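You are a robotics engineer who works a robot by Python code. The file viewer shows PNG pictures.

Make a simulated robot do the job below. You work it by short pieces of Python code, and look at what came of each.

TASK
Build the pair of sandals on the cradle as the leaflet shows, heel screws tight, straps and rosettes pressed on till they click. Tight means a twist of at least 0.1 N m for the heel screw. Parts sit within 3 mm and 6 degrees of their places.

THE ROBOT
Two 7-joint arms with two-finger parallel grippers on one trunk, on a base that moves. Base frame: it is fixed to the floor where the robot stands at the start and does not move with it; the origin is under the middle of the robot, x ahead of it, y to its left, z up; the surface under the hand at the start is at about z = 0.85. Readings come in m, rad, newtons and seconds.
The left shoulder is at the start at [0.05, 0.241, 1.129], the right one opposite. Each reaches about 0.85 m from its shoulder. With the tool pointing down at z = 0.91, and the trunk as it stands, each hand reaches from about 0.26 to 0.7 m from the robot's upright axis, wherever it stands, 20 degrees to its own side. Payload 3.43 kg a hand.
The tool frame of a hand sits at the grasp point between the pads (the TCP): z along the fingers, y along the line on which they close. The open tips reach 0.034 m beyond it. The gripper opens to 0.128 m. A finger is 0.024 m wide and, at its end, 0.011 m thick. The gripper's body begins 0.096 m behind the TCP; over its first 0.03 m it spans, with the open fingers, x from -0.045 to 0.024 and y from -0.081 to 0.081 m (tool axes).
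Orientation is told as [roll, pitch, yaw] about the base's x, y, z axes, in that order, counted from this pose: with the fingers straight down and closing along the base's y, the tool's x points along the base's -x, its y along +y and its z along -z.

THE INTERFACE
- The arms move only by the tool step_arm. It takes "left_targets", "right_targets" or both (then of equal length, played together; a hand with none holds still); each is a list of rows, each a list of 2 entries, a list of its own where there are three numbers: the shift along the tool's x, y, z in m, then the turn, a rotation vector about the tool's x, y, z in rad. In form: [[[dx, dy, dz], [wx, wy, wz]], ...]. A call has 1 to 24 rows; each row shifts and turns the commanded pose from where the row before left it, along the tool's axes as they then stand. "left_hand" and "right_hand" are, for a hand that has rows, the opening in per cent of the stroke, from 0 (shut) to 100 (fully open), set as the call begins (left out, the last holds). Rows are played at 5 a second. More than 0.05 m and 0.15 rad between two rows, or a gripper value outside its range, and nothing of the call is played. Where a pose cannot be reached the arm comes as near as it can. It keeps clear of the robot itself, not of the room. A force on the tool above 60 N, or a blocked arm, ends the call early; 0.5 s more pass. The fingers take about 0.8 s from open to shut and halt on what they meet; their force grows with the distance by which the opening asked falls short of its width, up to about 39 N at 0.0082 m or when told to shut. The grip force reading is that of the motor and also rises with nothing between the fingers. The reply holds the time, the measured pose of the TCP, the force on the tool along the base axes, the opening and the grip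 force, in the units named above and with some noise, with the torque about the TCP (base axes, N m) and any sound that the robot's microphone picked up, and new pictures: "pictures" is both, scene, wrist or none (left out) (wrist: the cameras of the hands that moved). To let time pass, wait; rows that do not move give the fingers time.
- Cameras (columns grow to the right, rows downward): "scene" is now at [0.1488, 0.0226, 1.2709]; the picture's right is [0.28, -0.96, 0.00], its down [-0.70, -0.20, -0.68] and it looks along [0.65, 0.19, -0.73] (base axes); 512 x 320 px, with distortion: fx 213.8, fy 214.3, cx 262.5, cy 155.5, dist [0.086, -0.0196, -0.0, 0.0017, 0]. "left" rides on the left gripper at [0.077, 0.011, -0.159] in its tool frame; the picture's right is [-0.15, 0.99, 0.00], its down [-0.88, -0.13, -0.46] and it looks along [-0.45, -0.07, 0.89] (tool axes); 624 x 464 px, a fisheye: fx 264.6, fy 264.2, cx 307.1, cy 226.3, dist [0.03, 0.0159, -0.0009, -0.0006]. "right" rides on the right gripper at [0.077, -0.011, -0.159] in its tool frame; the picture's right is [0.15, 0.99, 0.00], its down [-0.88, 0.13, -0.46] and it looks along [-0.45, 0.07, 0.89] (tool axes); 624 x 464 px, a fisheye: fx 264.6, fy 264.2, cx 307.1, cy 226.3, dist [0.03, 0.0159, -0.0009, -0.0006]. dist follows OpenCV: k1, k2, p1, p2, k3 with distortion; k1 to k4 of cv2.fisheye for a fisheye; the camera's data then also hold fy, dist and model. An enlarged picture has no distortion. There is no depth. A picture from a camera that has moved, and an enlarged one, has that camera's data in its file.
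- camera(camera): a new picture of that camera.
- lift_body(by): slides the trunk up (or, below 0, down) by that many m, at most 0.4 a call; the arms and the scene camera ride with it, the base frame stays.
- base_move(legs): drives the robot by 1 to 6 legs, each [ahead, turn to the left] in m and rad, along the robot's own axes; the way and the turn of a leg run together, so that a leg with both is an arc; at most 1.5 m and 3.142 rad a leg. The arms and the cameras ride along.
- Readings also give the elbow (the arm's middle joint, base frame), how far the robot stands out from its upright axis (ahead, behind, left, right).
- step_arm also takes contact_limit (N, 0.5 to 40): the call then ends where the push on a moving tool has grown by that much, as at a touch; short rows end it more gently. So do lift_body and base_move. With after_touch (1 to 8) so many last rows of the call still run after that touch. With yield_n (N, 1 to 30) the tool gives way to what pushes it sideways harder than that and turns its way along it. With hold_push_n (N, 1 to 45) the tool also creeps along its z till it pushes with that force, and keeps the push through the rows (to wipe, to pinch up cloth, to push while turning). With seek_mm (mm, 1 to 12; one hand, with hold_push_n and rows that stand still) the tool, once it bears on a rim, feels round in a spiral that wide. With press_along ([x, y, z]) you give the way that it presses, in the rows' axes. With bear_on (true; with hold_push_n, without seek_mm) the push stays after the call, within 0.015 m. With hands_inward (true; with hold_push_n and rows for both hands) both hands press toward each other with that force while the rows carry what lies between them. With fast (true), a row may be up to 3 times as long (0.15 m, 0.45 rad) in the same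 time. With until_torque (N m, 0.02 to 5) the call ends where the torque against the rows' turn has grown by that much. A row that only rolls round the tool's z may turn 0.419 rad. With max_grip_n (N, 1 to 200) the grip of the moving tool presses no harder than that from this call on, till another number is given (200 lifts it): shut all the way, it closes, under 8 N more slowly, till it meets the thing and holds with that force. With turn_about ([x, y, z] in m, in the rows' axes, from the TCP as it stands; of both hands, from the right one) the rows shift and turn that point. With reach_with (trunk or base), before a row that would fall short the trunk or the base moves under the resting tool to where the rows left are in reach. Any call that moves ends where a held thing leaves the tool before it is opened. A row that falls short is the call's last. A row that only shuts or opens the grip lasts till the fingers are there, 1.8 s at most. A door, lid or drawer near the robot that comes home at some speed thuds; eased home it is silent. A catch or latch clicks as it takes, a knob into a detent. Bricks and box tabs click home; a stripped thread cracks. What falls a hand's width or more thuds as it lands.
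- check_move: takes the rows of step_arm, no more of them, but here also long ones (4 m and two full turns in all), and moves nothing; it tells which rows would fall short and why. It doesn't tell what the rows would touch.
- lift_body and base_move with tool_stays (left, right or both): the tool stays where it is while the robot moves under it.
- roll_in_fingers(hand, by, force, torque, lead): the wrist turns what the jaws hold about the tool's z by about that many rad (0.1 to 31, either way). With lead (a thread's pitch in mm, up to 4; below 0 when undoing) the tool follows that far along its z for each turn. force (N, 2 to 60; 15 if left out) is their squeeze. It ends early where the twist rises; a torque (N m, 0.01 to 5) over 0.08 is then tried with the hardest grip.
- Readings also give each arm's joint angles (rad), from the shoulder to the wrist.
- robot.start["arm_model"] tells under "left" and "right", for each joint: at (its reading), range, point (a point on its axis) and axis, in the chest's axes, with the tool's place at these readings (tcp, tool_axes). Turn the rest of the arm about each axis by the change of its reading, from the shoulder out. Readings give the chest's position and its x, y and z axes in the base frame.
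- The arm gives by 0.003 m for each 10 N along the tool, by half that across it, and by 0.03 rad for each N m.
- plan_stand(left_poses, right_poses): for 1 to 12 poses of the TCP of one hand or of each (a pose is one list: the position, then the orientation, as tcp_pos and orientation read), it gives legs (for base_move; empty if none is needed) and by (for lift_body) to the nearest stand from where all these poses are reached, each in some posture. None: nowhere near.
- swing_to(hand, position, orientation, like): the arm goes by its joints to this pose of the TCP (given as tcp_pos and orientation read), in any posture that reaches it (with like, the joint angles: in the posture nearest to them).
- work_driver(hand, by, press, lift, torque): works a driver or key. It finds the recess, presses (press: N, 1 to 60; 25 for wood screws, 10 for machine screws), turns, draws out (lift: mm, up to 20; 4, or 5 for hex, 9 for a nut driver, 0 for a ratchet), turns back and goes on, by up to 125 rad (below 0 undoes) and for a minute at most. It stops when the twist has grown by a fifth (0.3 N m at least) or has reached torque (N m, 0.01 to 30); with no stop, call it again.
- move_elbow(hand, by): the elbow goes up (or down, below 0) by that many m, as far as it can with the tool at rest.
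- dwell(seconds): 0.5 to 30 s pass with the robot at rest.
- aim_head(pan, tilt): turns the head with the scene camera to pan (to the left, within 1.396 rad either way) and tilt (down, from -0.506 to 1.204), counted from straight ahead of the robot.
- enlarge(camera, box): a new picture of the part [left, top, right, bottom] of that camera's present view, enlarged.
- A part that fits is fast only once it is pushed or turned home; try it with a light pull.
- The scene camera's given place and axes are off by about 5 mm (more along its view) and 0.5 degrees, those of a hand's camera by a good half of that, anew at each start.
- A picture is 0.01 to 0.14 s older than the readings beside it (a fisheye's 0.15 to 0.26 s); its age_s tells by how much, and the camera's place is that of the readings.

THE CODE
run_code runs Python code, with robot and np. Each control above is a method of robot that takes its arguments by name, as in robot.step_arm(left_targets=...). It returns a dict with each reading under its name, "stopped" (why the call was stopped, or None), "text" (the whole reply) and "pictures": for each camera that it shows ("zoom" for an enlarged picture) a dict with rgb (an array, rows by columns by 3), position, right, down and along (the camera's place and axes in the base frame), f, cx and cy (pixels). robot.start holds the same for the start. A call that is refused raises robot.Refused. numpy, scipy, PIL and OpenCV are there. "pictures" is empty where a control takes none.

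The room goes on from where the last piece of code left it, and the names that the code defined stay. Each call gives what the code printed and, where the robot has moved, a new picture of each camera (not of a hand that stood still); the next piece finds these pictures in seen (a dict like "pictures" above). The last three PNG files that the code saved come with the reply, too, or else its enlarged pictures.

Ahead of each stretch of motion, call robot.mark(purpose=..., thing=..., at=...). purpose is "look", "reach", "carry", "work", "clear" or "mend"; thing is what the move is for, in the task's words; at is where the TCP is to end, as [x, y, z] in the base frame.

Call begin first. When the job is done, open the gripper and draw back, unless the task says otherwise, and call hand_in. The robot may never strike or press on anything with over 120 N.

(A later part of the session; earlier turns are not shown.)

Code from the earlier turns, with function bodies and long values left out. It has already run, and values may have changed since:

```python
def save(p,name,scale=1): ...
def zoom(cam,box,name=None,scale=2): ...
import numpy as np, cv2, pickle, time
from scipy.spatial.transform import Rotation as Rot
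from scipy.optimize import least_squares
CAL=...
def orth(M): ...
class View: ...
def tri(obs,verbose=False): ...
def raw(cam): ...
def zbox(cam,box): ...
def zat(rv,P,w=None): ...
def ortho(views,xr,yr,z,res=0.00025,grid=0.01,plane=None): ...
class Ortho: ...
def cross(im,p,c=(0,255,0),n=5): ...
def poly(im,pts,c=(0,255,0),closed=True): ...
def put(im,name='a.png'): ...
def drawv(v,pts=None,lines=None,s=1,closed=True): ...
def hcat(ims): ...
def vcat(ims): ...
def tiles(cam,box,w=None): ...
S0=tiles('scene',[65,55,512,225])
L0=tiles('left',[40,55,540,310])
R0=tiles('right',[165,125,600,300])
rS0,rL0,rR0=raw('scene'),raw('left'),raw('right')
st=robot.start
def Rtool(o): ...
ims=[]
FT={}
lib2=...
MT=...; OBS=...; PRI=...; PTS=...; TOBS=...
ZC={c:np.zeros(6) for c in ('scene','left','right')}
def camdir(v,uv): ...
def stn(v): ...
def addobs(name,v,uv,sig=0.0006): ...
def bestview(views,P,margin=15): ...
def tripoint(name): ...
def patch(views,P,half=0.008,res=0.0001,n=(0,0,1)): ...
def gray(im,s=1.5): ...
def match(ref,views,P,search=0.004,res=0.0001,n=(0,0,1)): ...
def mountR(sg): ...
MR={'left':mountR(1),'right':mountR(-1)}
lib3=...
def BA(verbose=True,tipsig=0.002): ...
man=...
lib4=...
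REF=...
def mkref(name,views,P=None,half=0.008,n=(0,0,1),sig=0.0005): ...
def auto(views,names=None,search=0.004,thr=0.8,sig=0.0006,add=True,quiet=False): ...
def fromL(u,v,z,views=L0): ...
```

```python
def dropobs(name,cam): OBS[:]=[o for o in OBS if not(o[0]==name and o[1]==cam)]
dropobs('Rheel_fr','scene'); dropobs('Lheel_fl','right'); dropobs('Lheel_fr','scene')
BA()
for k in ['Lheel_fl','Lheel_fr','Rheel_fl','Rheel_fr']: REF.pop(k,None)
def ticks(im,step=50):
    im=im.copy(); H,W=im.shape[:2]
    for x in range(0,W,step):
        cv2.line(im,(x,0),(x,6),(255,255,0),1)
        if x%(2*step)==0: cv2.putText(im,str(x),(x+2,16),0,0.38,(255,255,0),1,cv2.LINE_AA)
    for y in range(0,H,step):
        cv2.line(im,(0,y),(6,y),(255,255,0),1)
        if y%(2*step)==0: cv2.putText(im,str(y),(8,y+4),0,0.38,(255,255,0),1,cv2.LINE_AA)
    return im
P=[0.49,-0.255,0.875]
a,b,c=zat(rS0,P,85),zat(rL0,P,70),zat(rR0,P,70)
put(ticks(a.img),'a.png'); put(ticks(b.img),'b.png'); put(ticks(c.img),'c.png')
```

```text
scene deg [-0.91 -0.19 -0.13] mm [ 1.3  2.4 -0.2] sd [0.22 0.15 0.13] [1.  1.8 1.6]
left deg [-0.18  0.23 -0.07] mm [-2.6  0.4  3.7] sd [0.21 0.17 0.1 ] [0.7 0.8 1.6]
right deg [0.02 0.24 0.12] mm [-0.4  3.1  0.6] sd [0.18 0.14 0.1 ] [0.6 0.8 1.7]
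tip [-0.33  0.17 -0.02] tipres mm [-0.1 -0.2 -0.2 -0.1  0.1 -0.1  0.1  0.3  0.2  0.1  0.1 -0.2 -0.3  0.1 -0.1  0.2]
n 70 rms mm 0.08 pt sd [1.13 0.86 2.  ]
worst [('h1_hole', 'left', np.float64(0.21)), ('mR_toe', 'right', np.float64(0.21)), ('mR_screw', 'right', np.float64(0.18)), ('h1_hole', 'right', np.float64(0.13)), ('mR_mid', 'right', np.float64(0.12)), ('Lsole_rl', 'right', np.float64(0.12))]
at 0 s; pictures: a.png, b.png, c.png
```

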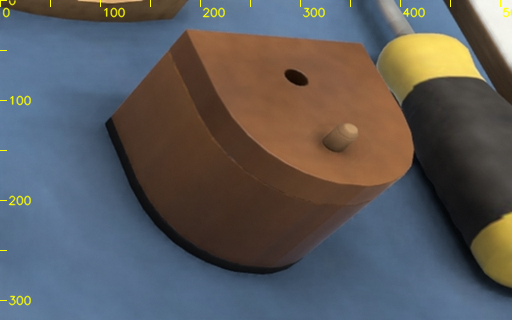

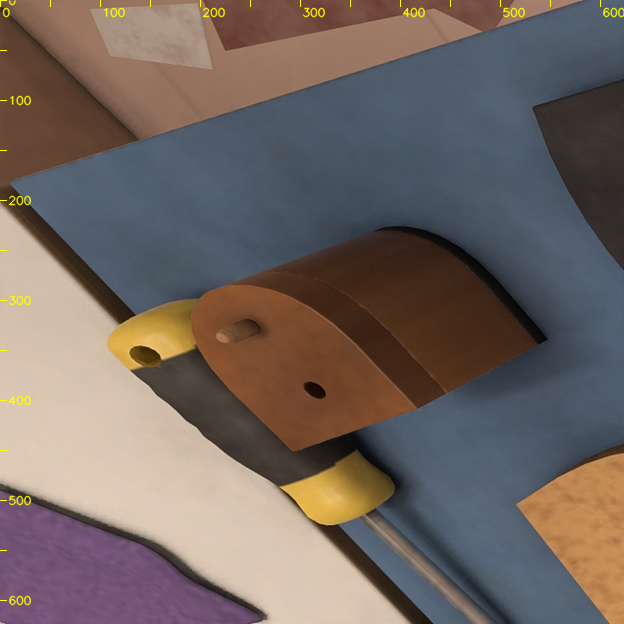

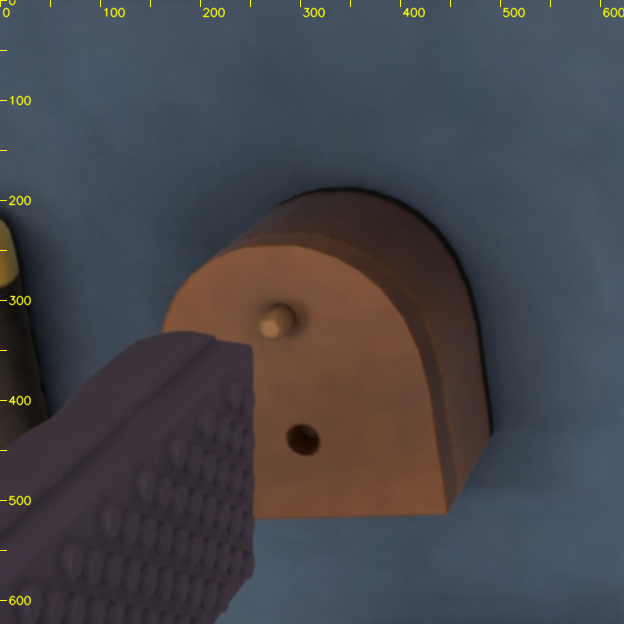

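```python
print('top fl',tri([(a,(187,30)),(b,(417,408)),(c,(447,513))]))
print('top fr',tri([(a,(363,44)),(b,(296,451))]))
print('bot fl',tri([(a,(105,122)),(b,(547,341)),(c,(493,432))]))
print('hole',tri([(a,(296,77)),(b,(314.5,390)),(c,(303,439))]))
print('dowel top',tri([(a,(349,130)),(b,(222,337)),(c,(270,328))]))
print('dowel base',tri([(a,(335,143)),(b,(251,327)),(c,(280,319))]))
TH=np.radians(6.75)
def Rz(a): return Rot.from_euler('z',a).as_matrix()
def lortho(views,O,R,ur,vr,res=0.0002,w=0.0):
    """ortho in a local frame (origin O, axes R): up=+u, left=+v"""
    if isinstance(views,View): views=[views]
    us=np.arange(ur[1],ur[0],-res); vs=np.arange(vr[1],vr[0],-res); V,U=np.meshgrid(vs,us)
    Wz=np.full_like(U,w) if np.isscalar(w) else w(U,V)
    P=np.stack([U,V,Wz],-1)@np.asarray(R).T+O
    out=np.zeros(U.shape+(3,),np.uint8); best=np.zeros(U.shape)
    for v in views:
        uv=v.proj(P).astype(np.float32); H,W=v.img.shape[:2]
        m=np.minimum(np.minimum(uv[...,0],W-1-uv[...,0]),np.minimum(uv[...,1],H-1-uv[...,1]))
        sc=np.where(m>1,v.f+np.minimum(m,100),0)
        if sc.max()==0: continue
        im=cv2.remap(v.img,uv[...,0],uv[...,1],cv2.INTER_CUBIC); k=sc>best; out[k]=im[k]; best[k]=sc[k]
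    return Ortho(out,ur[1],vr[1],res,w if np.isscalar(w) else 0)
O=(PTS['Lheel_fl']+PTS['Lheel_fr']+PTS['Rheel_fl']+PTS['Rheel_fr'])/4
RC=Rz(TH)
for k in ['Lheel_fl','Lheel_fr','Rheel_fl','Rheel_fr','Lsole_rl','Lsole_rr','Rsole_rl','Rsole_rr']: print(k,(PTS[k]-O)@RC*1000)
o=lortho(L0,O,RC,(-0.075,0.20),(-0.125,0.125),0.00022)
put(o.drawn(0.01),'a.png'); print(O)
```

```text
top fl (array([ 0.5194, -0.2236,  0.9011]), array([0.35, 0.07, 0.29]))
top fr (array([ 0.5306, -0.2822,  0.8997]), array([0.25, 0.25]))
bot fl (array([ 0.5196, -0.2235,  0.8438]), array([0.15, 0.46, 0.38]))
hole (array([ 0.5068, -0.2552,  0.9015]), array([0.14, 0.08, 0.08]))
dowel top (array([ 0.48  , -0.26  ,  0.9106]), array([0.29, 0.21, 0.3 ]))
dowel base (array([ 0.4806, -0.2604,  0.9018]), array([0.43, 0.34, 0.26]))
Lheel_fl [-0.0956 91.6949 -0.0518]
Lheel_fr [ 0.1032 33.8537  0.2731]
Rheel_fl [  0.2567 -33.3442  -0.1385]
Rheel_fr [ -0.2643 -92.2043  -0.0828]
Lsole_rl [ 69.0191 101.0011  -0.3563]
Lsole_rr [68.788  31.5074 -0.1892]
Rsole_rl [ 69.5083 -30.3609  -0.3508]
Rsole_rr [ 69.0774 -99.8126  -0.1581]
[0.4579 0.1902 0.8597]
at 0 s; pictures: a.png
```

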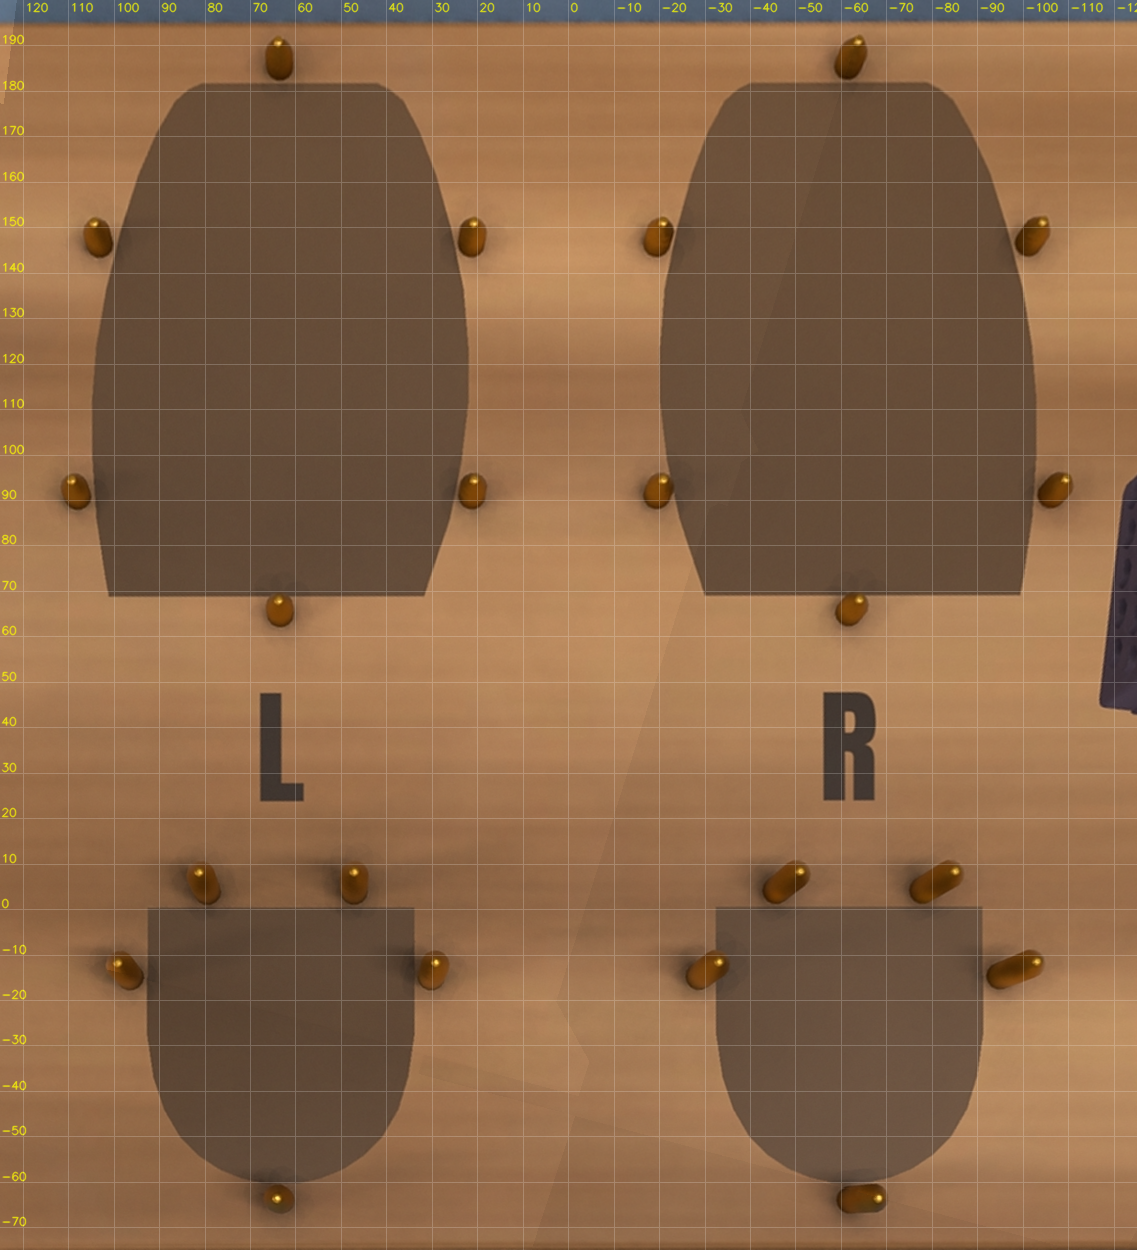

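```python
def ps(l=None,r=None):
    kw={}
    if l: kw['left_poses']=l
    if r: kw['right_poses']=r
    try:
        x=robot.plan_stand(**kw); print(x['text'])
    except robot.Refused as e: print('refused',e)
t=float(TH)
ps(r=[[0.71,-0.02,0.92,0,0,t],[0.42,0.25,0.93,0,0,t],[0.495,-0.257,0.92,0,0,t]])
ps(r=[[0.93,-0.11,0.90,0,0,t],[0.44,0.25,0.97,0,0,t]])
ps(l=[[0.74,0.58,0.89,0,0,t],[0.5,0.13,0.95,0,0,t]])
put(hcat([rL0.img[:200],rR0.img[:200]]),'a.png')
a=zbox('left',[60,0,280,130]); b=zbox('right',[330,0,550,130])
put(hcat([ticks(a.img),ticks(b.img)]),'b.png')
put(hcat([cv2.resize(zbox('scene',[0,150,272,320]).img,None,fx=1.2,fy=1.2),cv2.resize(zbox('scene',[240,150,512,320]).img,None,fx=1.2,fy=1.2)]),'c.png')
```

```text
legs: [[0.0, 0.464], [0.1677, 0.0], [0.0, -0.202]]
by: 0.0
legs: [[0.0, -0.588], [0.2704, 0.0], [0.0, 2.159]]
by: -0.1
legs: [[0.0, 0.983], [0.2704, 0.0], [0.0, -1.244]]
by: 0.0
at 0 s; pictures: scene, a.png, b.png, c.png
```

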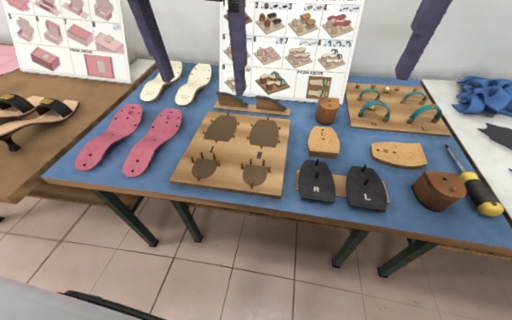

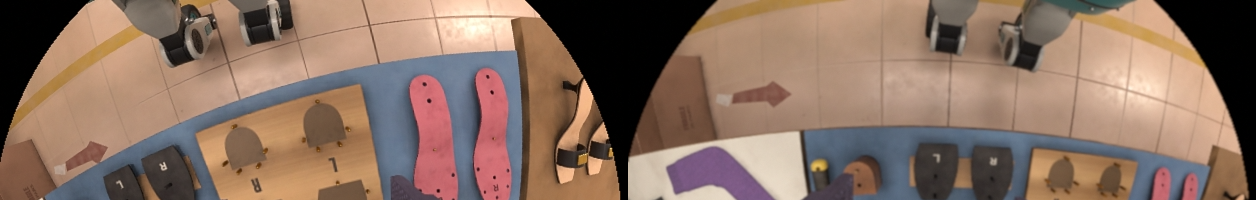

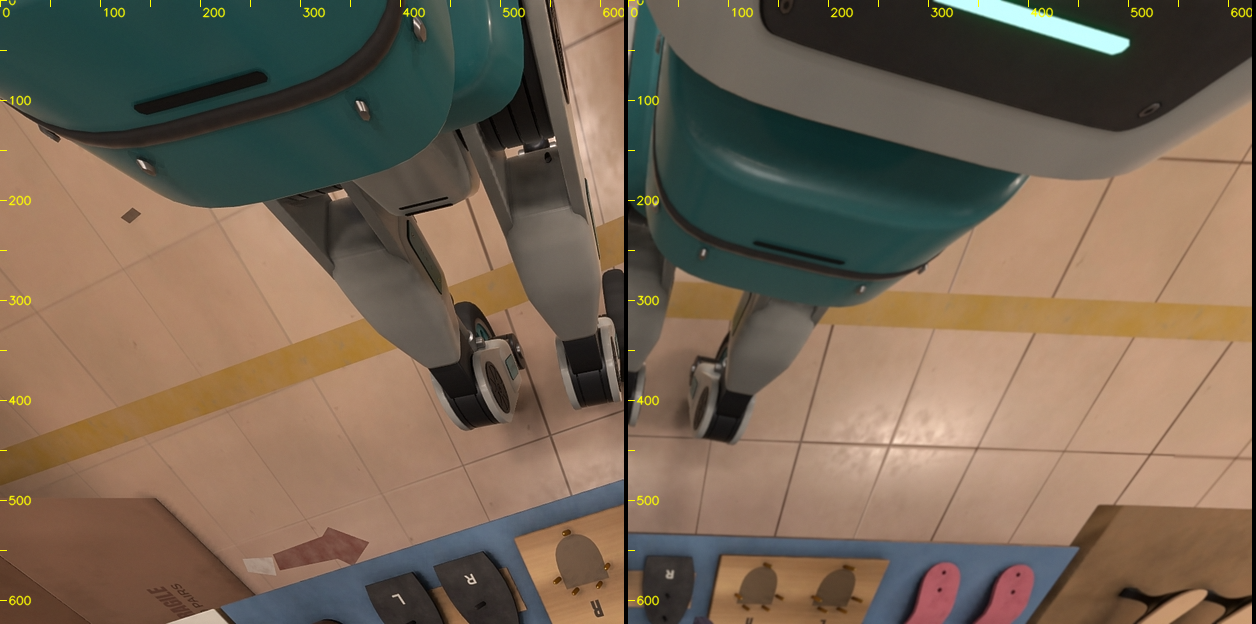

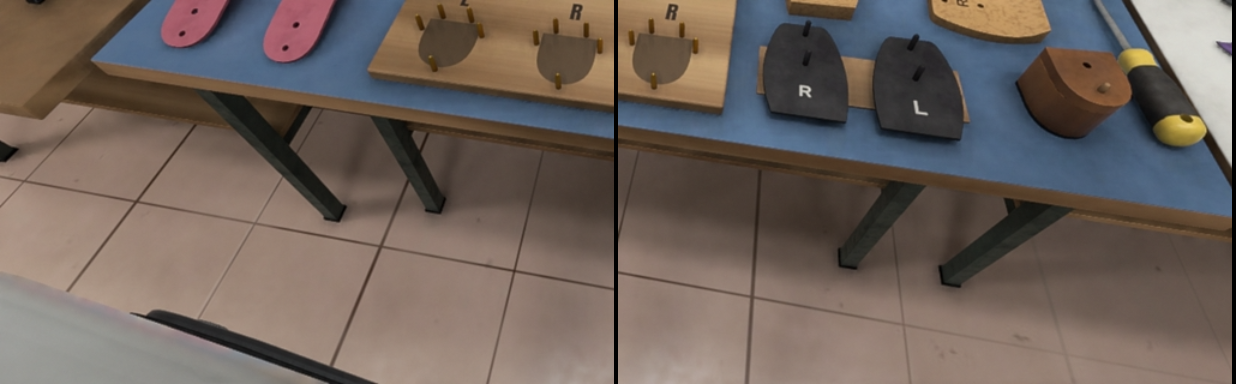

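```python
print('bolt R',tri([(a,(146,165)),(b,(76,253))]))
print('bolt L',tri([(a,(362,108)),(b,(233,289))]))
print('slot ends',tri([(a,(138,108)),(b,(128,243))]),tri([(a,(264,77)),(b,(214,262))]))
print('knee L',tri([(rL0,(268,40)),(rR0,(393,68))]),'knee R',tri([(rL0,(180,64)),(rR0,(319,52))]))
for uv in [(154,245),(199,241),(337,266),(385,276)]: print('leg foot',rS0.onz(uv,0))
# chest front lower edge seen from right camera
for uv in [(450,178),(130,103)]:
    p,d=b.ray(uv); print([np.round(p+d[0]*(x-p[0])/d[0][0],3) for x in (0.12,0.14,0.16)])
print('table edge',ortho(L0,(0.28,0.85),(-0.45,0.65),0.8435,res=0.004).w([0,0]))
for uv in [(55,680),(1293,537)]: print(fromL(*uv,0.8435))
def armfk(h,q):
    m=st['arm_model'][h]; R=np.eye(3); t=np.zeros(3); pts=[]
    for i in range(7):
        ax=np.array(m['axis'][i]); ax/=np.linalg.norm(ax); p=np.array(m['point'][i]); pts.append(R@p+t)
        Ri=Rot.from_rotvec(ax*(q[i]-m['at'][i])).as_matrix(); t=t+R@(p-Ri@p); R=R@Ri
    return R@np.array(m['tcp'])+t,R@orth(np.array(m['tool_axes']).T),np.array(pts)
for h in ('left','right'):
    m=st['arm_model'][h]; P=np.array(m['point']); print(np.linalg.norm(np.diff(P,axis=0),axis=1))
    q=np.array(m['at']); best=0
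    for e in np.linspace(0.035,2.5,50):
        q[3]=e; _,_,pp=armfk(h,q); d=np.linalg.norm(pp[5]-pp[1]); 
        if d>best: best=d; be=e
    print(best,be,d)
```

```text
bolt R (array([ 0.1358, -0.0786,  0.9223]), array([0.18, 0.18]))
bolt L (array([0.1355, 0.0773, 0.9221]), array([0.1, 0.1]))
slot ends (array([ 0.1366, -0.0404,  0.9486]), array([0.11, 0.11])) (array([0.1354, 0.0388, 0.9465]), array([0.42, 0.42]))
knee L (array([0.1681, 0.1406, 0.3644]), array([1.25, 1.25])) knee R (array([ 0.1863, -0.1289,  0.4459]), array([3.52, 3.52]))
leg foot [0.416  0.7438 0.    ]
leg foot [0.5019 0.5098 0.    ]
leg foot [ 0.5941 -0.2617  0.    ]
leg foot [ 0.621  -0.4952  0.    ]
[array([0.12 , 0.135, 1.025]), array([0.14 , 0.11 , 1.052]), array([0.16 , 0.086, 1.08 ])]
[array([ 0.12 , -0.08 ,  1.019]), array([ 0.14 , -0.086,  1.047]), array([ 0.16 , -0.091,  1.075])]
table edge [0.85   0.65   0.8435]
[0.3073 0.6077 0.8435]
[ 0.4255 -0.389   0.8435]
[0.0644 0.0929 0.2179 0.0981 0.204  0.055 ]
0.6112414951152505 0.1356122448979592 0.2305791512778982
[0.0644 0.0931 0.2179 0.098  0.204  0.055 ]
0.611282924554982 0.1356122448979592 0.23050609102025277
at 0 s; pictures: none, as the robot has not moved
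```

```python
lib5=r'''
DOWN=np.diag([-1.,1,-1])
def Rz(a): return Rot.from_euler('z',a).as_matrix()
def Ry(a): return Rot.from_euler('y',a).as_matrix()
def Rx(a): return Rot.from_euler('x',a).as_matrix()
def TR(yaw,pitch=0.,roll=0.):
    """tool rotation; pitch<0: the fingers point forward"""
    return Rz(yaw)@Ry(pitch)@Rx(roll)@DOWN
def rpy(R): return Rot.from_matrix(R@DOWN).as_euler('xyz')
def Rtool(o): return Rot.from_euler('xyz',o).as_matrix()@DOWN
def rel(p0,R0,p1,R1):
    return [[float(x) for x in R0.T@(p1-p0)],[float(x) for x in Rot.from_matrix(R0.T@R1).as_rotvec()]]
def torows(p,R,poses):
    rows=[]
    for q,S in poses:
        q=np.asarray(q,float); rows.append(rel(p,R,q,S)); p,R=q,S
    return rows
def slerp(R0,R1,t): return R0@Rot.from_rotvec(Rot.from_matrix(R0.T@R1).as_rotvec()*t).as_matrix()
def path(p,R,wps,step=0.04,astep=0.12,blend=0.03,ease=True):
    """smooth path through waypoints [(p,R),...], corners rounded; returns poses, one per row"""
    W=[(np.asarray(p,float),R)]+[(np.asarray(q,float),S) for q,S in wps]
    def at(i,t): return W[i][0]+(W[i+1][0]-W[i][0])*t, slerp(W[i][1],W[i+1][1],t)
    L=[max(np.linalg.norm(W[i+1][0]-W[i][0]),1e-9) for i in range(len(W)-1)]
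    bl=[0]+[min(blend,0.45*L[i],0.45*L[i+1]) for i in range(len(L)-1)]+[0]
    D=[]
    for i in range(len(L)):
        t0=bl[i]/L[i]; t1=1-bl[i+1]/L[i]
        for t in np.linspace(t0,t1,40): D.append(at(i,t))
        if i<len(L)-1:
            a=at(i,t1); c=at(i+1,bl[i+1]/L[i+1]); b=W[i+1]
            for t in np.linspace(0,1,20)[1:-1]:
                D.append(((1-t)**2*a[0]+2*t*(1-t)*b[0]+t*t*c[0],slerp(slerp(a[1],b[1],t),slerp(b[1],c[1],t),t)))
    s=[0]
    for a,b in zip(D[:-1],D[1:]):
        s.append(s[-1]+max(np.linalg.norm(b[0]-a[0])/step,Rot.from_matrix(a[1].T@b[1]).magnitude()/astep,1e-9))
    s=np.array(s); T=s[-1]
    n=max(1,int(np.ceil(T+(1.0 if ease and T>1 else 0))))
    w=np.ones(n)
    if ease and n>2: w[0]=0.6; w[-1]=0.4
    u=np.cumsum(w)/w.sum()*T; out=[]
    for x in u:
        j=int(np.clip(np.searchsorted(s,x)-1,0,len(D)-2)); t=float(np.clip((x-s[j])/(s[j+1]-s[j]),0,1))
        out.append((D[j][0]+(D[j+1][0]-D[j][0])*t,slerp(D[j][1],D[j+1][1],t)))
    out[-1]=W[-1]
    return out
'''
open('lib5.py','w').write(lib5); exec(lib5)
LAST=dict(st)
def cur(h): return np.array(LAST[h+'_tcp_pos']),Rtool(LAST[h+'_orientation'])
def hyp(h,stand,poses,now=(0,0,0)):
    A=Rz(now[2]-stand[2]); T=[(A@(np.array(p,float)-[stand[0],stand[1],0])+[now[0],now[1],0],A@R) for p,R in poses]
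    try:
        r=robot.check_move(**{h+'_targets':torows(*cur(h),T)}); return r['text']
    except robot.Refused as e: return 'refused '+str(e)
for stand in [(0.11,0.005,np.radians(5)),(0.11,0.01,np.radians(10))]:
    print(stand)
    print(hyp('right',stand,[([0.51,-0.255,1.0],TR(0.188)),([0.51,-0.255,0.905],TR(0.188)),([0.51,-0.255,1.01],TR(0.188)),([0.435,0.25,1.0],TR(TH)),([0.435,0.25,0.92],TR(TH)),([0.435,0.25,1.02],TR(TH)),([0.73,-0.015,1.0],TR(TH)),([0.73,-0.015,0.905],TR(TH)),([0.73,-0.015,1.0],TR(TH)),([0.45,0.125,1.0],TR(TH)),([0.45,0.125,0.92],TR(TH))]))
    print(hyp('left',stand,[([0.46,0.545,0.9],TR(TH,-0.26)),([0.51,0.13,1.0],TR(TH)),([0.51,0.13,0.93],TR(TH)),([0.715,0.17,0.97],TR(TH-np.pi/2)),([0.715,0.17,0.92],TR(TH-np.pi/2)),([0.46,0.13,0.96],TR(TH)),([0.68,0.575,0.89],TR(TH,-0.26))]))
```

```text
(0.11, 0.005, np.float64(0.08726646259971647))
right hand would fall short: row 4, 5, 6, 7, 8, 9, 10 (row 4: the arm would meet the robot's body; short by 0.052 m and 0.0 rad; another posture of the arm reaches the last pose; with reach_with the robot looks for a place from which the rows are in reach)
left hand would fall short: row 4, 5, 6, 7 (row 4: joint 7 at its end (1 is at the shoulder); short by 0.094 m and 0.698 rad; another posture of the arm reaches the last pose; with reach_with the robot looks for a place from which the rows are in reach)
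(0.11, 0.01, np.float64(0.17453292519943295))
right hand would fall short: row 4, 5, 6 (row 4: the arm would meet the robot's body; short by 0.017 m and 0.0 rad; another posture of the arm reaches the last pose; with reach_with the robot looks for a place from which the rows are in reach)
left hand would fall short: row 4, 5, 6, 7 (row 4: joint 7 at its end (1 is at the shoulder); short by 0.1 m and 0.733 rad; another posture of the arm reaches the last pose; with reach_with the robot looks for a place from which the rows are in reach)
at 0 s; pictures: scene
```

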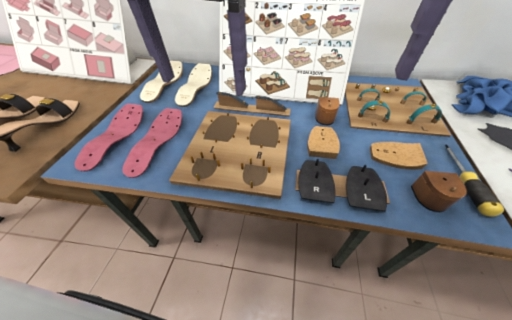

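```python
put(ortho(S0,(0.66,1.02),(-0.38,-0.02),0.8515,res=0.0004).drawn(0.02),'a.png')
put(ortho(S0,(0.6,0.95),(-0.1,0.68),0.8435,res=0.0007).drawn(0.05),'b.png')
lf=zbox('scene',[200,0,370,106]); put(ticks(cv2.resize(lf.img,None,fx=2,fy=2),100),'c.png')
```

```text
at 0 s; pictures: a.png, b.png, c.png
```

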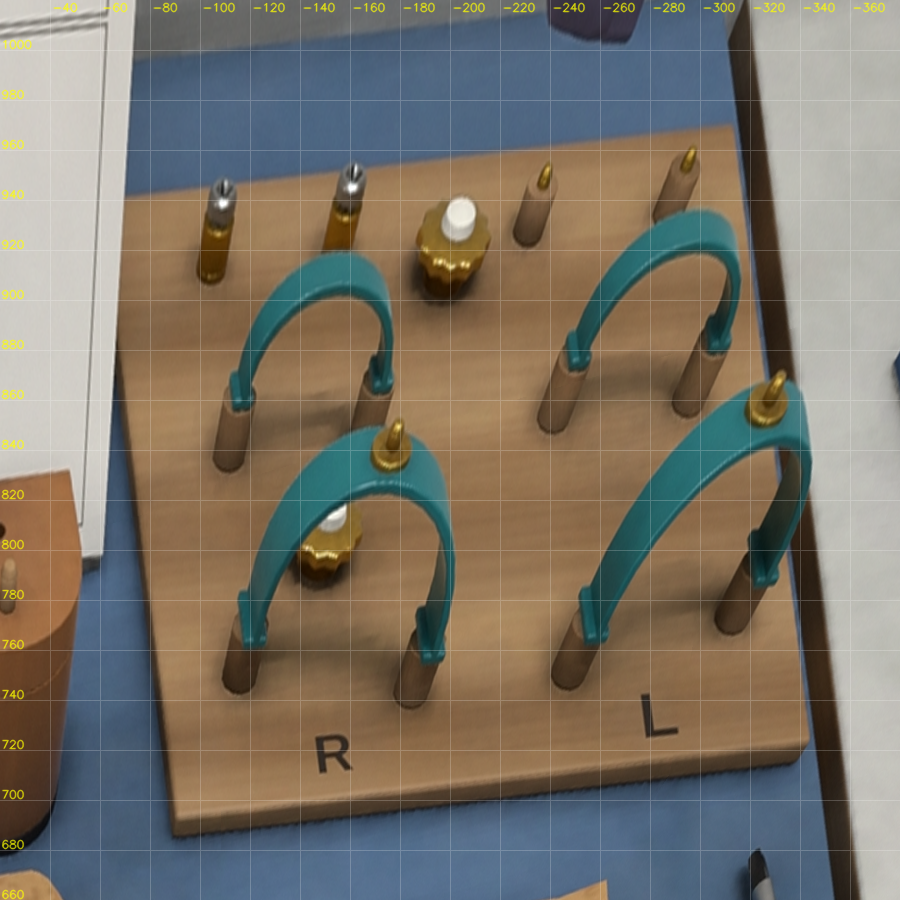

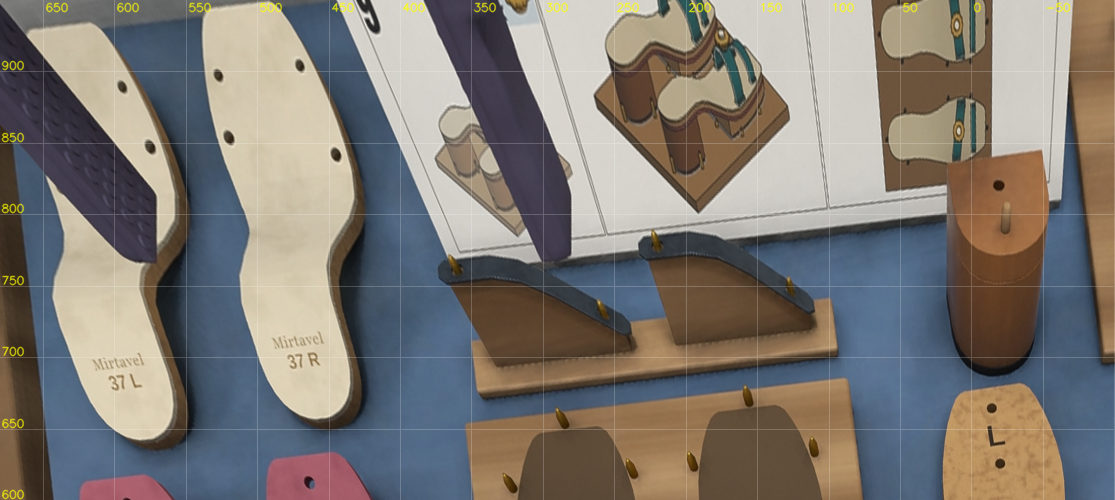

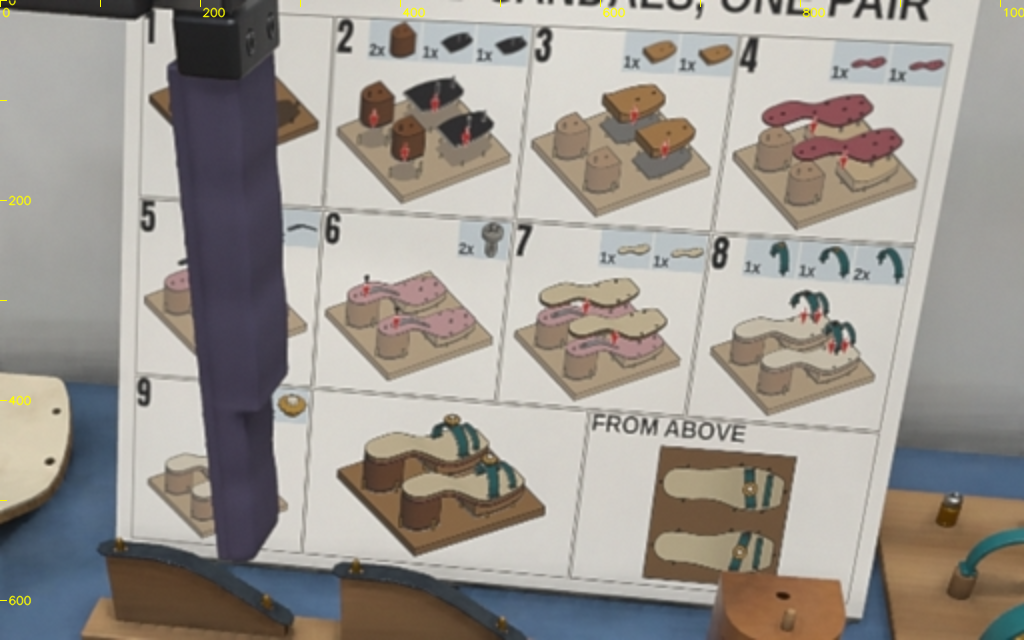

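```python
d2r=np.radians
for stand in [(0.13,0.033,d2r(28)),(0.15,0.035,d2r(26))]:
    print(stand)
    print('heels',hyp('right',stand,[([0.51,-0.255,1.0],TR(0.188)),([0.51,-0.255,0.905],TR(0.188)),([0.51,-0.255,1.01],TR(0.188)),([0.435,0.25,1.0],TR(TH)),([0.435,0.25,0.92],TR(TH)),([0.435,0.25,1.02],TR(TH)),([0.73,-0.015,1.0],TR(TH)),([0.73,-0.015,0.905],TR(TH)),([0.73,-0.015,1.0],TR(TH)),([0.45,0.125,1.0],TR(TH)),([0.45,0.125,0.92],TR(TH))]))
    print('soles',hyp('right',stand,[([0.47,-0.124,0.89],TR(TH)),([0.57,0.265,0.95],TR(TH)),([0.57,0.265,0.894],TR(TH)),([0.46,-0.018,0.89],TR(TH)),([0.61,-0.21,0.88],TR(TH+np.pi/2)),([0.585,0.14,0.9],TR(TH))]))
    print('shank',hyp('right',stand,[([0.705,0.19,0.97],TR(TH-np.pi/2)),([0.705,0.19,0.92],TR(TH-np.pi/2)),([0.46,0.13,0.96],TR(TH)),([0.69,0.315,0.97],TR(TH-np.pi/2)),([0.69,0.315,0.92],TR(TH-np.pi/2))]))
    print('mid',hyp('left',stand,[([0.46,0.545,0.9],TR(TH,-0.26)),([0.5,0.255,0.93],TR(TH)),([0.51,0.13,0.93],TR(TH))]))
    print('ins',hyp('left',stand,[([0.68,0.46,0.89],TR(TH,-0.26)),([0.67,0.575,0.89],TR(TH,-0.26))]))
    print('screw',hyp('right',stand,[([0.85,-0.15,1.0],TR(TH+d2r(60))),([0.905,-0.11,0.90],Rz(d2r(20))@Ry(d2r(-15))@TR(d2r(70)))]))
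    print('driver',hyp('right',stand,[([0.45,-0.36,1.0],TR(TH,-0.8)),([0.43,-0.36,0.865],TR(TH,-np.pi/2)),([0.50,-0.35,0.865],TR(TH,-np.pi/2))]))
    print('drive',hyp('right',stand,[([0.447,0.126,1.13],TR(TH)),([0.447,0.126,1.13],TR(TH-1.2)),([0.447,0.126,1.13],TR(TH+0.5))]))
```

```text
(0.13, 0.033, np.float64(0.4886921905584123))
heels right hand would fall short: row 1, 2, 3, 4 (row 1: joint 6 at its end (1 is at the shoulder); short by 0.103 m and 0.07 rad; another posture of the arm reaches the last pose; with reach_with the robot looks for a place from which the rows are in reach)
soles right hand would fall short: row 1, 2, 4, 5, 6 (row 1: joint 4 at its end (1 is at the shoulder); short by 0.08 m and 0.087 rad; another posture of the arm reaches the last pose; with reach_with the robot looks for a place from which the rows are in reach)
shank right hand would fall short: row 4, 5 (row 4: the arm is stretched; short by 0.015 m and 0.07 rad; no clear posture reaches the last pose from here; it does with the base 0.1 m ahead and 0.0 to the left; it does with the tool turned by [0.105, -0.244, 0.0] rad about the base axes; with reach_with the robot looks for a place from which the rows are in reach)
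mid left hand would fall short: row 3 (row 3: the arm would meet the other arm; short by 0.081 m and 0.0 rad; the last pose is in reach with the trunk moved by 0.05 m; with reach_with the robot looks for a place from which the rows are in reach)
ins left hand would fall short: row 2 (row 2: joint 7 at its end (1 is at the shoulder); short by 0.106 m and 0.0 rad; no clear posture reaches the last pose from here; it does with the base 0.1 m ahead and 0.0 to the left; it does with the tool turned by [0.192, -0.471, 0.087] rad about the base axes; with reach_with the robot looks for a place from which the rows are in reach)
screw right hand would fall short: row 1, 2 (row 1: joint 6, 7 at its end (1 is at the shoulder); short by 0.176 m and 0.279 rad; another posture of the arm reaches the last pose; with reach_with the robot looks for a place from which the rows are in reach)
driver right hand would fall short: row 1, 2, 3 (row 1: joint 4 at its end (1 is at the shoulder); short by 0.267 m and 0.454 rad; another posture of the arm reaches the last pose; with reach_with the robot looks for a place from which the rows are in reach)
drive every row is in reach
(0.15, 0.035, np.float64(0.4537856055185257))
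heels every row is in reach
soles right hand would fall short: row 1, 2, 4, 5, 6 (row 1: joint 4 at its end (1 is at the shoulder); short by 0.091 m and 0.07 rad; another posture of the arm reaches the last pose; with reach_with the robot looks for a place from which the rows are in reach)
shank right hand would fall short: row 4, 5 (row 4: the arm is stretched; short by 0.009 m and 0.052 rad; no clear posture reaches the last pose from here; it does with the base 0.1 m ahead and 0.0 to the left; it does with the tool turned by [0.122, -0.244, 0.0] rad about the base axes; with reach_with the robot looks for a place from which the rows are in reach)
mid left hand would fall short: row 3 (row 3: the arm would meet the other arm; short by 0.046 m and 0.0 rad; another posture of the arm reaches the last pose; with reach_with the robot looks for a place from which the rows are in reach)
ins left hand would fall short: row 2 (row 2: joint 7 at its end (1 is at the shoulder); short by 0.063 m and 0.0 rad; another posture of the arm reaches the last pose; with reach_with the robot looks for a place from which the rows are in reach)
screw right hand would fall short: row 1, 2 (row 1: joint 6, 7 at its end (1 is at the shoulder); short by 0.16 m and 0.297 rad; another posture of the arm reaches the last pose; with reach_with the robot looks for a place from which the rows are in reach)
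driver right hand would fall short: row 1, 2, 3 (row 1: joint 4 at its end (1 is at the shoulder); short by 0.265 m and 0.436 rad; another posture of the arm reaches the last pose; with reach_with the robot looks for a place from which the rows are in reach)
drive every row is in reach
at 0 s; pictures: scene
```

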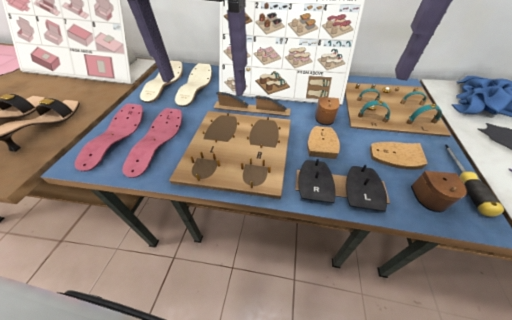

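```python
lib6=r'''
AM=robot.start['arm_model']
_A={h:(np.array(AM[h]['axis'])/np.linalg.norm(AM[h]['axis'],axis=1,keepdims=True),np.array(AM[h]['point']),np.array(AM[h]['at']),np.array(AM[h]['range']),np.array(AM[h]['tcp']),orth(np.array(AM[h]['tool_axes']).T)) for h in AM}
def _rod(k,a):
    K=np.array([[0,-k[2],k[1]],[k[2],0,-k[0]],[-k[1],k[0],0]]); return np.eye(3)+np.sin(a)*K+(1-np.cos(a))*K@K
def fk(h,q):
    ax,pt,at,rg,tcp,TA=_A[h]; R=np.eye(3); t=np.zeros(3); P=[];Z=[]
    for i in range(7):
        P.append(R@pt[i]+t); Z.append(R@ax[i]); Ri=_rod(ax[i],q[i]-at[i]); t=t+R@(pt[i]-Ri@pt[i]); R=R@Ri
    return R@tcp+t,R@TA,np.array(P),np.array(Z)
def bodyclear(P,p,R):
    pts=np.vstack([np.linspace(P[2],P[3],4)[1:],np.linspace(P[3],P[5],6),np.linspace(P[5],p-R[:,2]*0.1,3),[p+R@[0.085,0,-0.17]]])
    d=np.maximum(np.abs(pts-[0,0,0.0])-[0.11,0.11,0.25],0)
    return (np.linalg.norm(d,axis=1)-0.04-0.045).min()
def ik(h,p,R,q0,it=60,center=0.3):
    rg=_A[h][3]; q=np.array(q0,float)
    for k in range(it):
        x,S,P,Z=fk(h,q); e=np.r_[p-x,0.3*Rot.from_matrix(R@S.T).as_rotvec()]
        J=np.vstack([np.cross(Z,x-P).T,0.3*Z.T])
        if np.linalg.norm(e)<2e-4 and (center==0 or k>it//2): break
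        Ji=J.T@np.linalg.inv(J@J.T+1e-4*np.eye(6)); dq=Ji@e
        if center and k<it//2:
            g=np.exp(-(q-rg[:,0])/0.25)-np.exp(-(rg[:,1]-q)/0.25); dq+=(np.eye(7)-Ji@J)@g*center
        dq*=min(1,0.4/(np.abs(dq).max()+1e-9)); q=np.clip(q+dq,rg[:,0],rg[:,1])
    x,S,P,Z=fk(h,q); err=np.linalg.norm(np.r_[p-x,0.3*Rot.from_matrix(R@S.T).as_rotvec()])
    return q,err,min((q-rg[:,0]).min(),(rg[:,1]-q).min()),bodyclear(P,x,S),P
def tochest(stand,p,R,cz=1.128):
    A=Rz(-stand[2]); return A@(np.array(p,float)-[stand[0],stand[1],cz]),A@R
def marg(h,stand,p,R,cz=1.128,q0=None):
    q,err,m,c,P=ik(h,*tochest(stand,p,R,cz),_A[h][2] if q0 is None else q0)
    return q,err,m,c,P
def table(stand,L,cz=1.128):
    for nme,h,p,R in L:
        q,err,m,c,P=marg(h,stand,p,R,cz)
        print('%-8s %-5s err %.3f marg %.2f clear %.3f reach %.3f'%(nme,h,err,m,c,np.linalg.norm(P[5]-P[1])),np.round(q,2),'elbow',np.round(Rz(stand[2])@P[3]+[stand[0],stand[1],cz],2))
'''
open('lib6.py','w').write(lib6); exec(lib6)
LA=[('heel1','right',[0.51,-0.255,0.905],TR(0.188)),('heel1up','right',[0.51,-0.255,1.0],TR(0.188)),('heel2','right',[0.725,-0.015,0.905],TR(TH)),('Lheel','right',[0.435,0.25,0.92],TR(TH)),('Rheel','right',[0.45,0.125,0.92],TR(TH)),
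('outL','right',[0.47,-0.124,0.89],TR(TH)),('outR','right',[0.46,-0.018,0.89],TR(TH)),('Lsole','right',[0.567,0.267,0.894],TR(TH)),('platR','right',[0.61,-0.21,0.88],TR(TH+np.pi/2)),('platL','right',[0.6,-0.02,0.88],TR(TH)),
('midR','left',[0.46,0.545,0.9],TR(TH,-0.26)),('midRpl','left',[0.51,0.13,0.93],TR(TH))]
for stand in [(0.07,0.012,d2r(20)),(0.075,0.016,d2r(24))]:
    print(stand); table(stand,LA)
```

```text
(0.07, 0.012, np.float64(0.3490658503988659))
heel1    right err 0.000 marg 0.33 clear 0.212 reach 0.316 [ 1.59  1.6  -1.55  2.19 -1.54  1.61 -2.39] elbow [ 0.32 -0.49  1.13]
heel1up  right err 0.000 marg 0.12 clear 0.211 reach 0.334 [ 1.9   1.53 -1.52  2.12 -1.36  1.89 -2.36] elbow [ 0.33 -0.48  1.14]
heel2    right err 0.000 marg 0.50 clear 0.137 reach 0.557 [ 1.68  0.49 -1.76  0.98 -1.41  1.51 -2.43] elbow [ 0.51 -0.22  1.16]
Lheel    right err 0.000 marg 0.30 clear 0.062 reach 0.506 [ 1.79 -0.1  -1.74  1.32 -1.31  1.44 -1.53] elbow [ 0.46 -0.05  1.19]
Rheel    right err 0.000 marg 0.62 clear 0.113 reach 0.409 [ 1.85  0.3  -1.79  1.81 -1.34  1.38 -1.46] elbow [ 0.5  -0.17  1.21]
outL     right err 0.000 marg 0.19 clear 0.107 reach 0.280 [ 1.72  1.21 -1.75  2.32 -1.55  1.51 -1.8 ] elbow [ 0.42 -0.42  1.14]
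outR     right err 0.000 marg 0.33 clear 0.082 reach 0.316 [ 1.78  0.79 -1.81  2.18 -1.5   1.42 -1.54] elbow [ 0.48 -0.31  1.17]
Lsole    right err 0.000 marg 0.16 clear 0.045 reach 0.592 [ 1.62 -0.25 -1.71  0.63 -1.42  1.52 -2.04] elbow [ 0.44 -0.01  1.14]
platR    right err 0.281 marg 0.00 clear 0.201 reach 0.410 [ 1.59  1.26 -1.63  1.8  -1.58  1.53 -3.  ] elbow [ 0.41 -0.43  1.13]
platL    right err 0.000 marg 0.57 clear 0.162 reach 0.438 [ 1.7   0.74 -1.79  1.67 -1.49  1.43 -1.99] elbow [ 0.49 -0.3   1.16]
midR     left  err 0.000 marg 0.13 clear 0.189 reach 0.462 [ 1.63  1.07 -1.65  1.56 -1.61  1.29 -2.88] elbow [0.1  0.56 1.14]
midRpl   left  err 0.000 marg 0.47 clear 0.084 reach 0.493 [ 1.81  0.07 -1.75  1.39 -1.31  1.45 -2.08] elbow [0.32 0.36 1.2 ]
(0.075, 0.016, np.float64(0.4188790204786391))
heel1    right err 0.000 marg 0.27 clear 0.210 reach 0.300 [ 1.49  1.75 -1.45  2.25 -1.53  1.59 -2.41] elbow [ 0.31 -0.48  1.13]
heel1up  right err 0.000 marg 0.11 clear 0.211 reach 0.319 [ 1.58  1.68 -1.18  2.18 -1.34  1.9  -2.38] elbow [ 0.33 -0.47  1.14]
heel2    right err 0.000 marg 0.50 clear 0.153 reach 0.534 [ 1.7   0.65 -1.77  1.15 -1.42  1.5  -2.36] elbow [ 0.52 -0.24  1.16]
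Lheel    right err 0.000 marg 0.40 clear 0.076 reach 0.486 [ 1.8   0.   -1.76  1.44 -1.31  1.42 -1.45] elbow [ 0.49 -0.04  1.2 ]
Rheel    right err 0.000 marg 0.61 clear 0.111 reach 0.387 [ 1.86  0.4  -1.8   1.9  -1.35  1.38 -1.39] elbow [ 0.52 -0.16  1.21]
outL     right err 0.000 marg 0.11 clear 0.105 reach 0.258 [ 1.69  1.35 -1.71  2.4  -1.57  1.54 -1.79] elbow [ 0.42 -0.42  1.14]
outR     right err 0.000 marg 0.24 clear 0.071 reach 0.293 [ 1.77  0.91 -1.8   2.27 -1.52  1.44 -1.49] elbow [ 0.5  -0.31  1.17]
Lsole    right err 0.000 marg 0.33 clear 0.068 reach 0.570 [ 1.66 -0.07 -1.75  0.87 -1.39  1.49 -1.91] elbow [ 0.48 -0.02  1.15]
platR    right err 0.280 marg 0.00 clear 0.208 reach 0.392 [ 1.57  1.4  -1.61  1.88 -1.58  1.53 -3.  ] elbow [ 0.41 -0.43  1.13]
platL    right err 0.000 marg 0.56 clear 0.174 reach 0.415 [ 1.71  0.87 -1.79  1.78 -1.51  1.44 -1.95] elbow [ 0.5  -0.3   1.15]
midR     left  err 0.000 marg 0.12 clear 0.181 reach 0.471 [ 1.63  0.96 -1.65  1.52 -1.6   1.28 -2.88] elbow [0.1  0.56 1.14]
midRpl   left  err 0.000 marg 0.37 clear 0.072 reach 0.505 [ 1.8  -0.03 -1.74  1.33 -1.31  1.46 -2.12] elbow [0.31 0.35 1.19]
at 0 s; pictures: none, as the robot has not moved
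```

```python
LOG=[]
def upd(r,show=True):
    LAST.update({k:v for k,v in r.items() if k not in('pictures',)}); LOG.append({k:v for k,v in r.items() if k!='pictures'})
    return r
robot.mark(purpose='reach',thing='heel',at=[0.51,-0.255,0.905])
r=upd(robot.base_move(legs=[[0.077,0.384]])); print(r['text'])
robot.mark(purpose='look',thing='leaflet and parts',at=[float(x) for x in LAST['right_tcp_pos']])
r=upd(robot.aim_head(pan=-0.2,tilt=0.85)); print(r['text'])
rS1,rL1,rR1=raw('scene'),raw('left'),raw('right')
for h,rv in (('left',rL1),('right',rR1)):
    R=Rtool(LAST[h+'_orientation']); p=np.array(LAST[h+'_tcp_pos']); print(h,R.T@(rv.p0-p))
```

```text
clock: 1.8
left_tcp_pos: [0.4181, 0.3899, 1.1022]
left_orientation: [0.0, 0.001, 0.379]
left_wrist_force: [-0.2, 0.4, -0.5]
left_ft_torque: [-0.01, 0.03, 0.01]
left_grip_width: 0.1279
left_grip_force: 0.1
left_joint angles: [1.979, 0.728, -1.478, 1.578, -1.246, 1.923, -2.218]
left_elbow: [0.1691, 0.5164, 1.2289]
right_tcp_pos: [0.5139, 0.0466, 1.1791]
right_orientation: [0.0, 0.0, 0.379]
right_wrist_force: [-0.7, -0.4, 0.6]
right_ft_torque: [-0.04, -0.04, 0.02]
right_grip_width: 0.1278
right_grip_force: 0.0
right_joint angles: [2.115, 0.482, -1.403, 1.466, -1.093, 2.011, -2.005]
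right_elbow: [0.48, -0.2199, 1.2804]
trunk travel left (down, up): [-0.3, 0.101]
robot x, y, heading: [0.0772, 0.0119, 0.379]
stands out: [0.505, 0.28, 0.498, 0.434]
chest position: [0.0755, 0.0151, 1.1288]
chest axes: [[0.9295, 0.3688, -0.0002], [-0.3688, 0.9295, -0.0001], [0.0001, 0.0002, 1.0]]
head pan, tilt: [0.279, 0.822]
clock: 3.1
left_tcp_pos: [0.4181, 0.3899, 1.1024]
left_orientation: [0.0, 0.001, 0.379]
left_wrist_force: [0.1, -0.1, 0.3]
left_ft_torque: [0.01, 0.0, -0.02]
left_grip_width: 0.1279
left_grip_force: 0.1
left_joint angles: [1.979, 0.728, -1.478, 1.578, -1.246, 1.923, -2.218]
left_elbow: [0.1691, 0.5164, 1.2289]
right_tcp_pos: [0.514, 0.0466, 1.1793]
right_orientation: [0.0, 0.0, 0.38]
right_wrist_force: [-0.4, 0.2, 1.1]
right_ft_torque: [-0.04, 0.01, 0.02]
right_grip_width: 0.1278
right_grip_force: 0.2
right_joint angles: [2.115, 0.482, -1.401, 1.466, -1.093, 2.011, -2.005]
right_elbow: [0.48, -0.2199, 1.2804]
trunk travel left (down, up): [-0.3, 0.101]
robot x, y, heading: [0.0774, 0.012, 0.381]
stands out: [0.505, 0.28, 0.497, 0.434]
chest position: [0.0756, 0.015, 1.1289]
chest axes: [[0.9293, 0.3692, 0.0], [-0.3692, 0.9293, 0.0], [0.0, 0.0, 1.0]]
head pan, tilt: [-0.201, 0.85]
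left [ 0.0778  0.0112 -0.1567]
right [ 0.075  -0.0113 -0.1584]
at 3 s; pictures: scene, right, left
```

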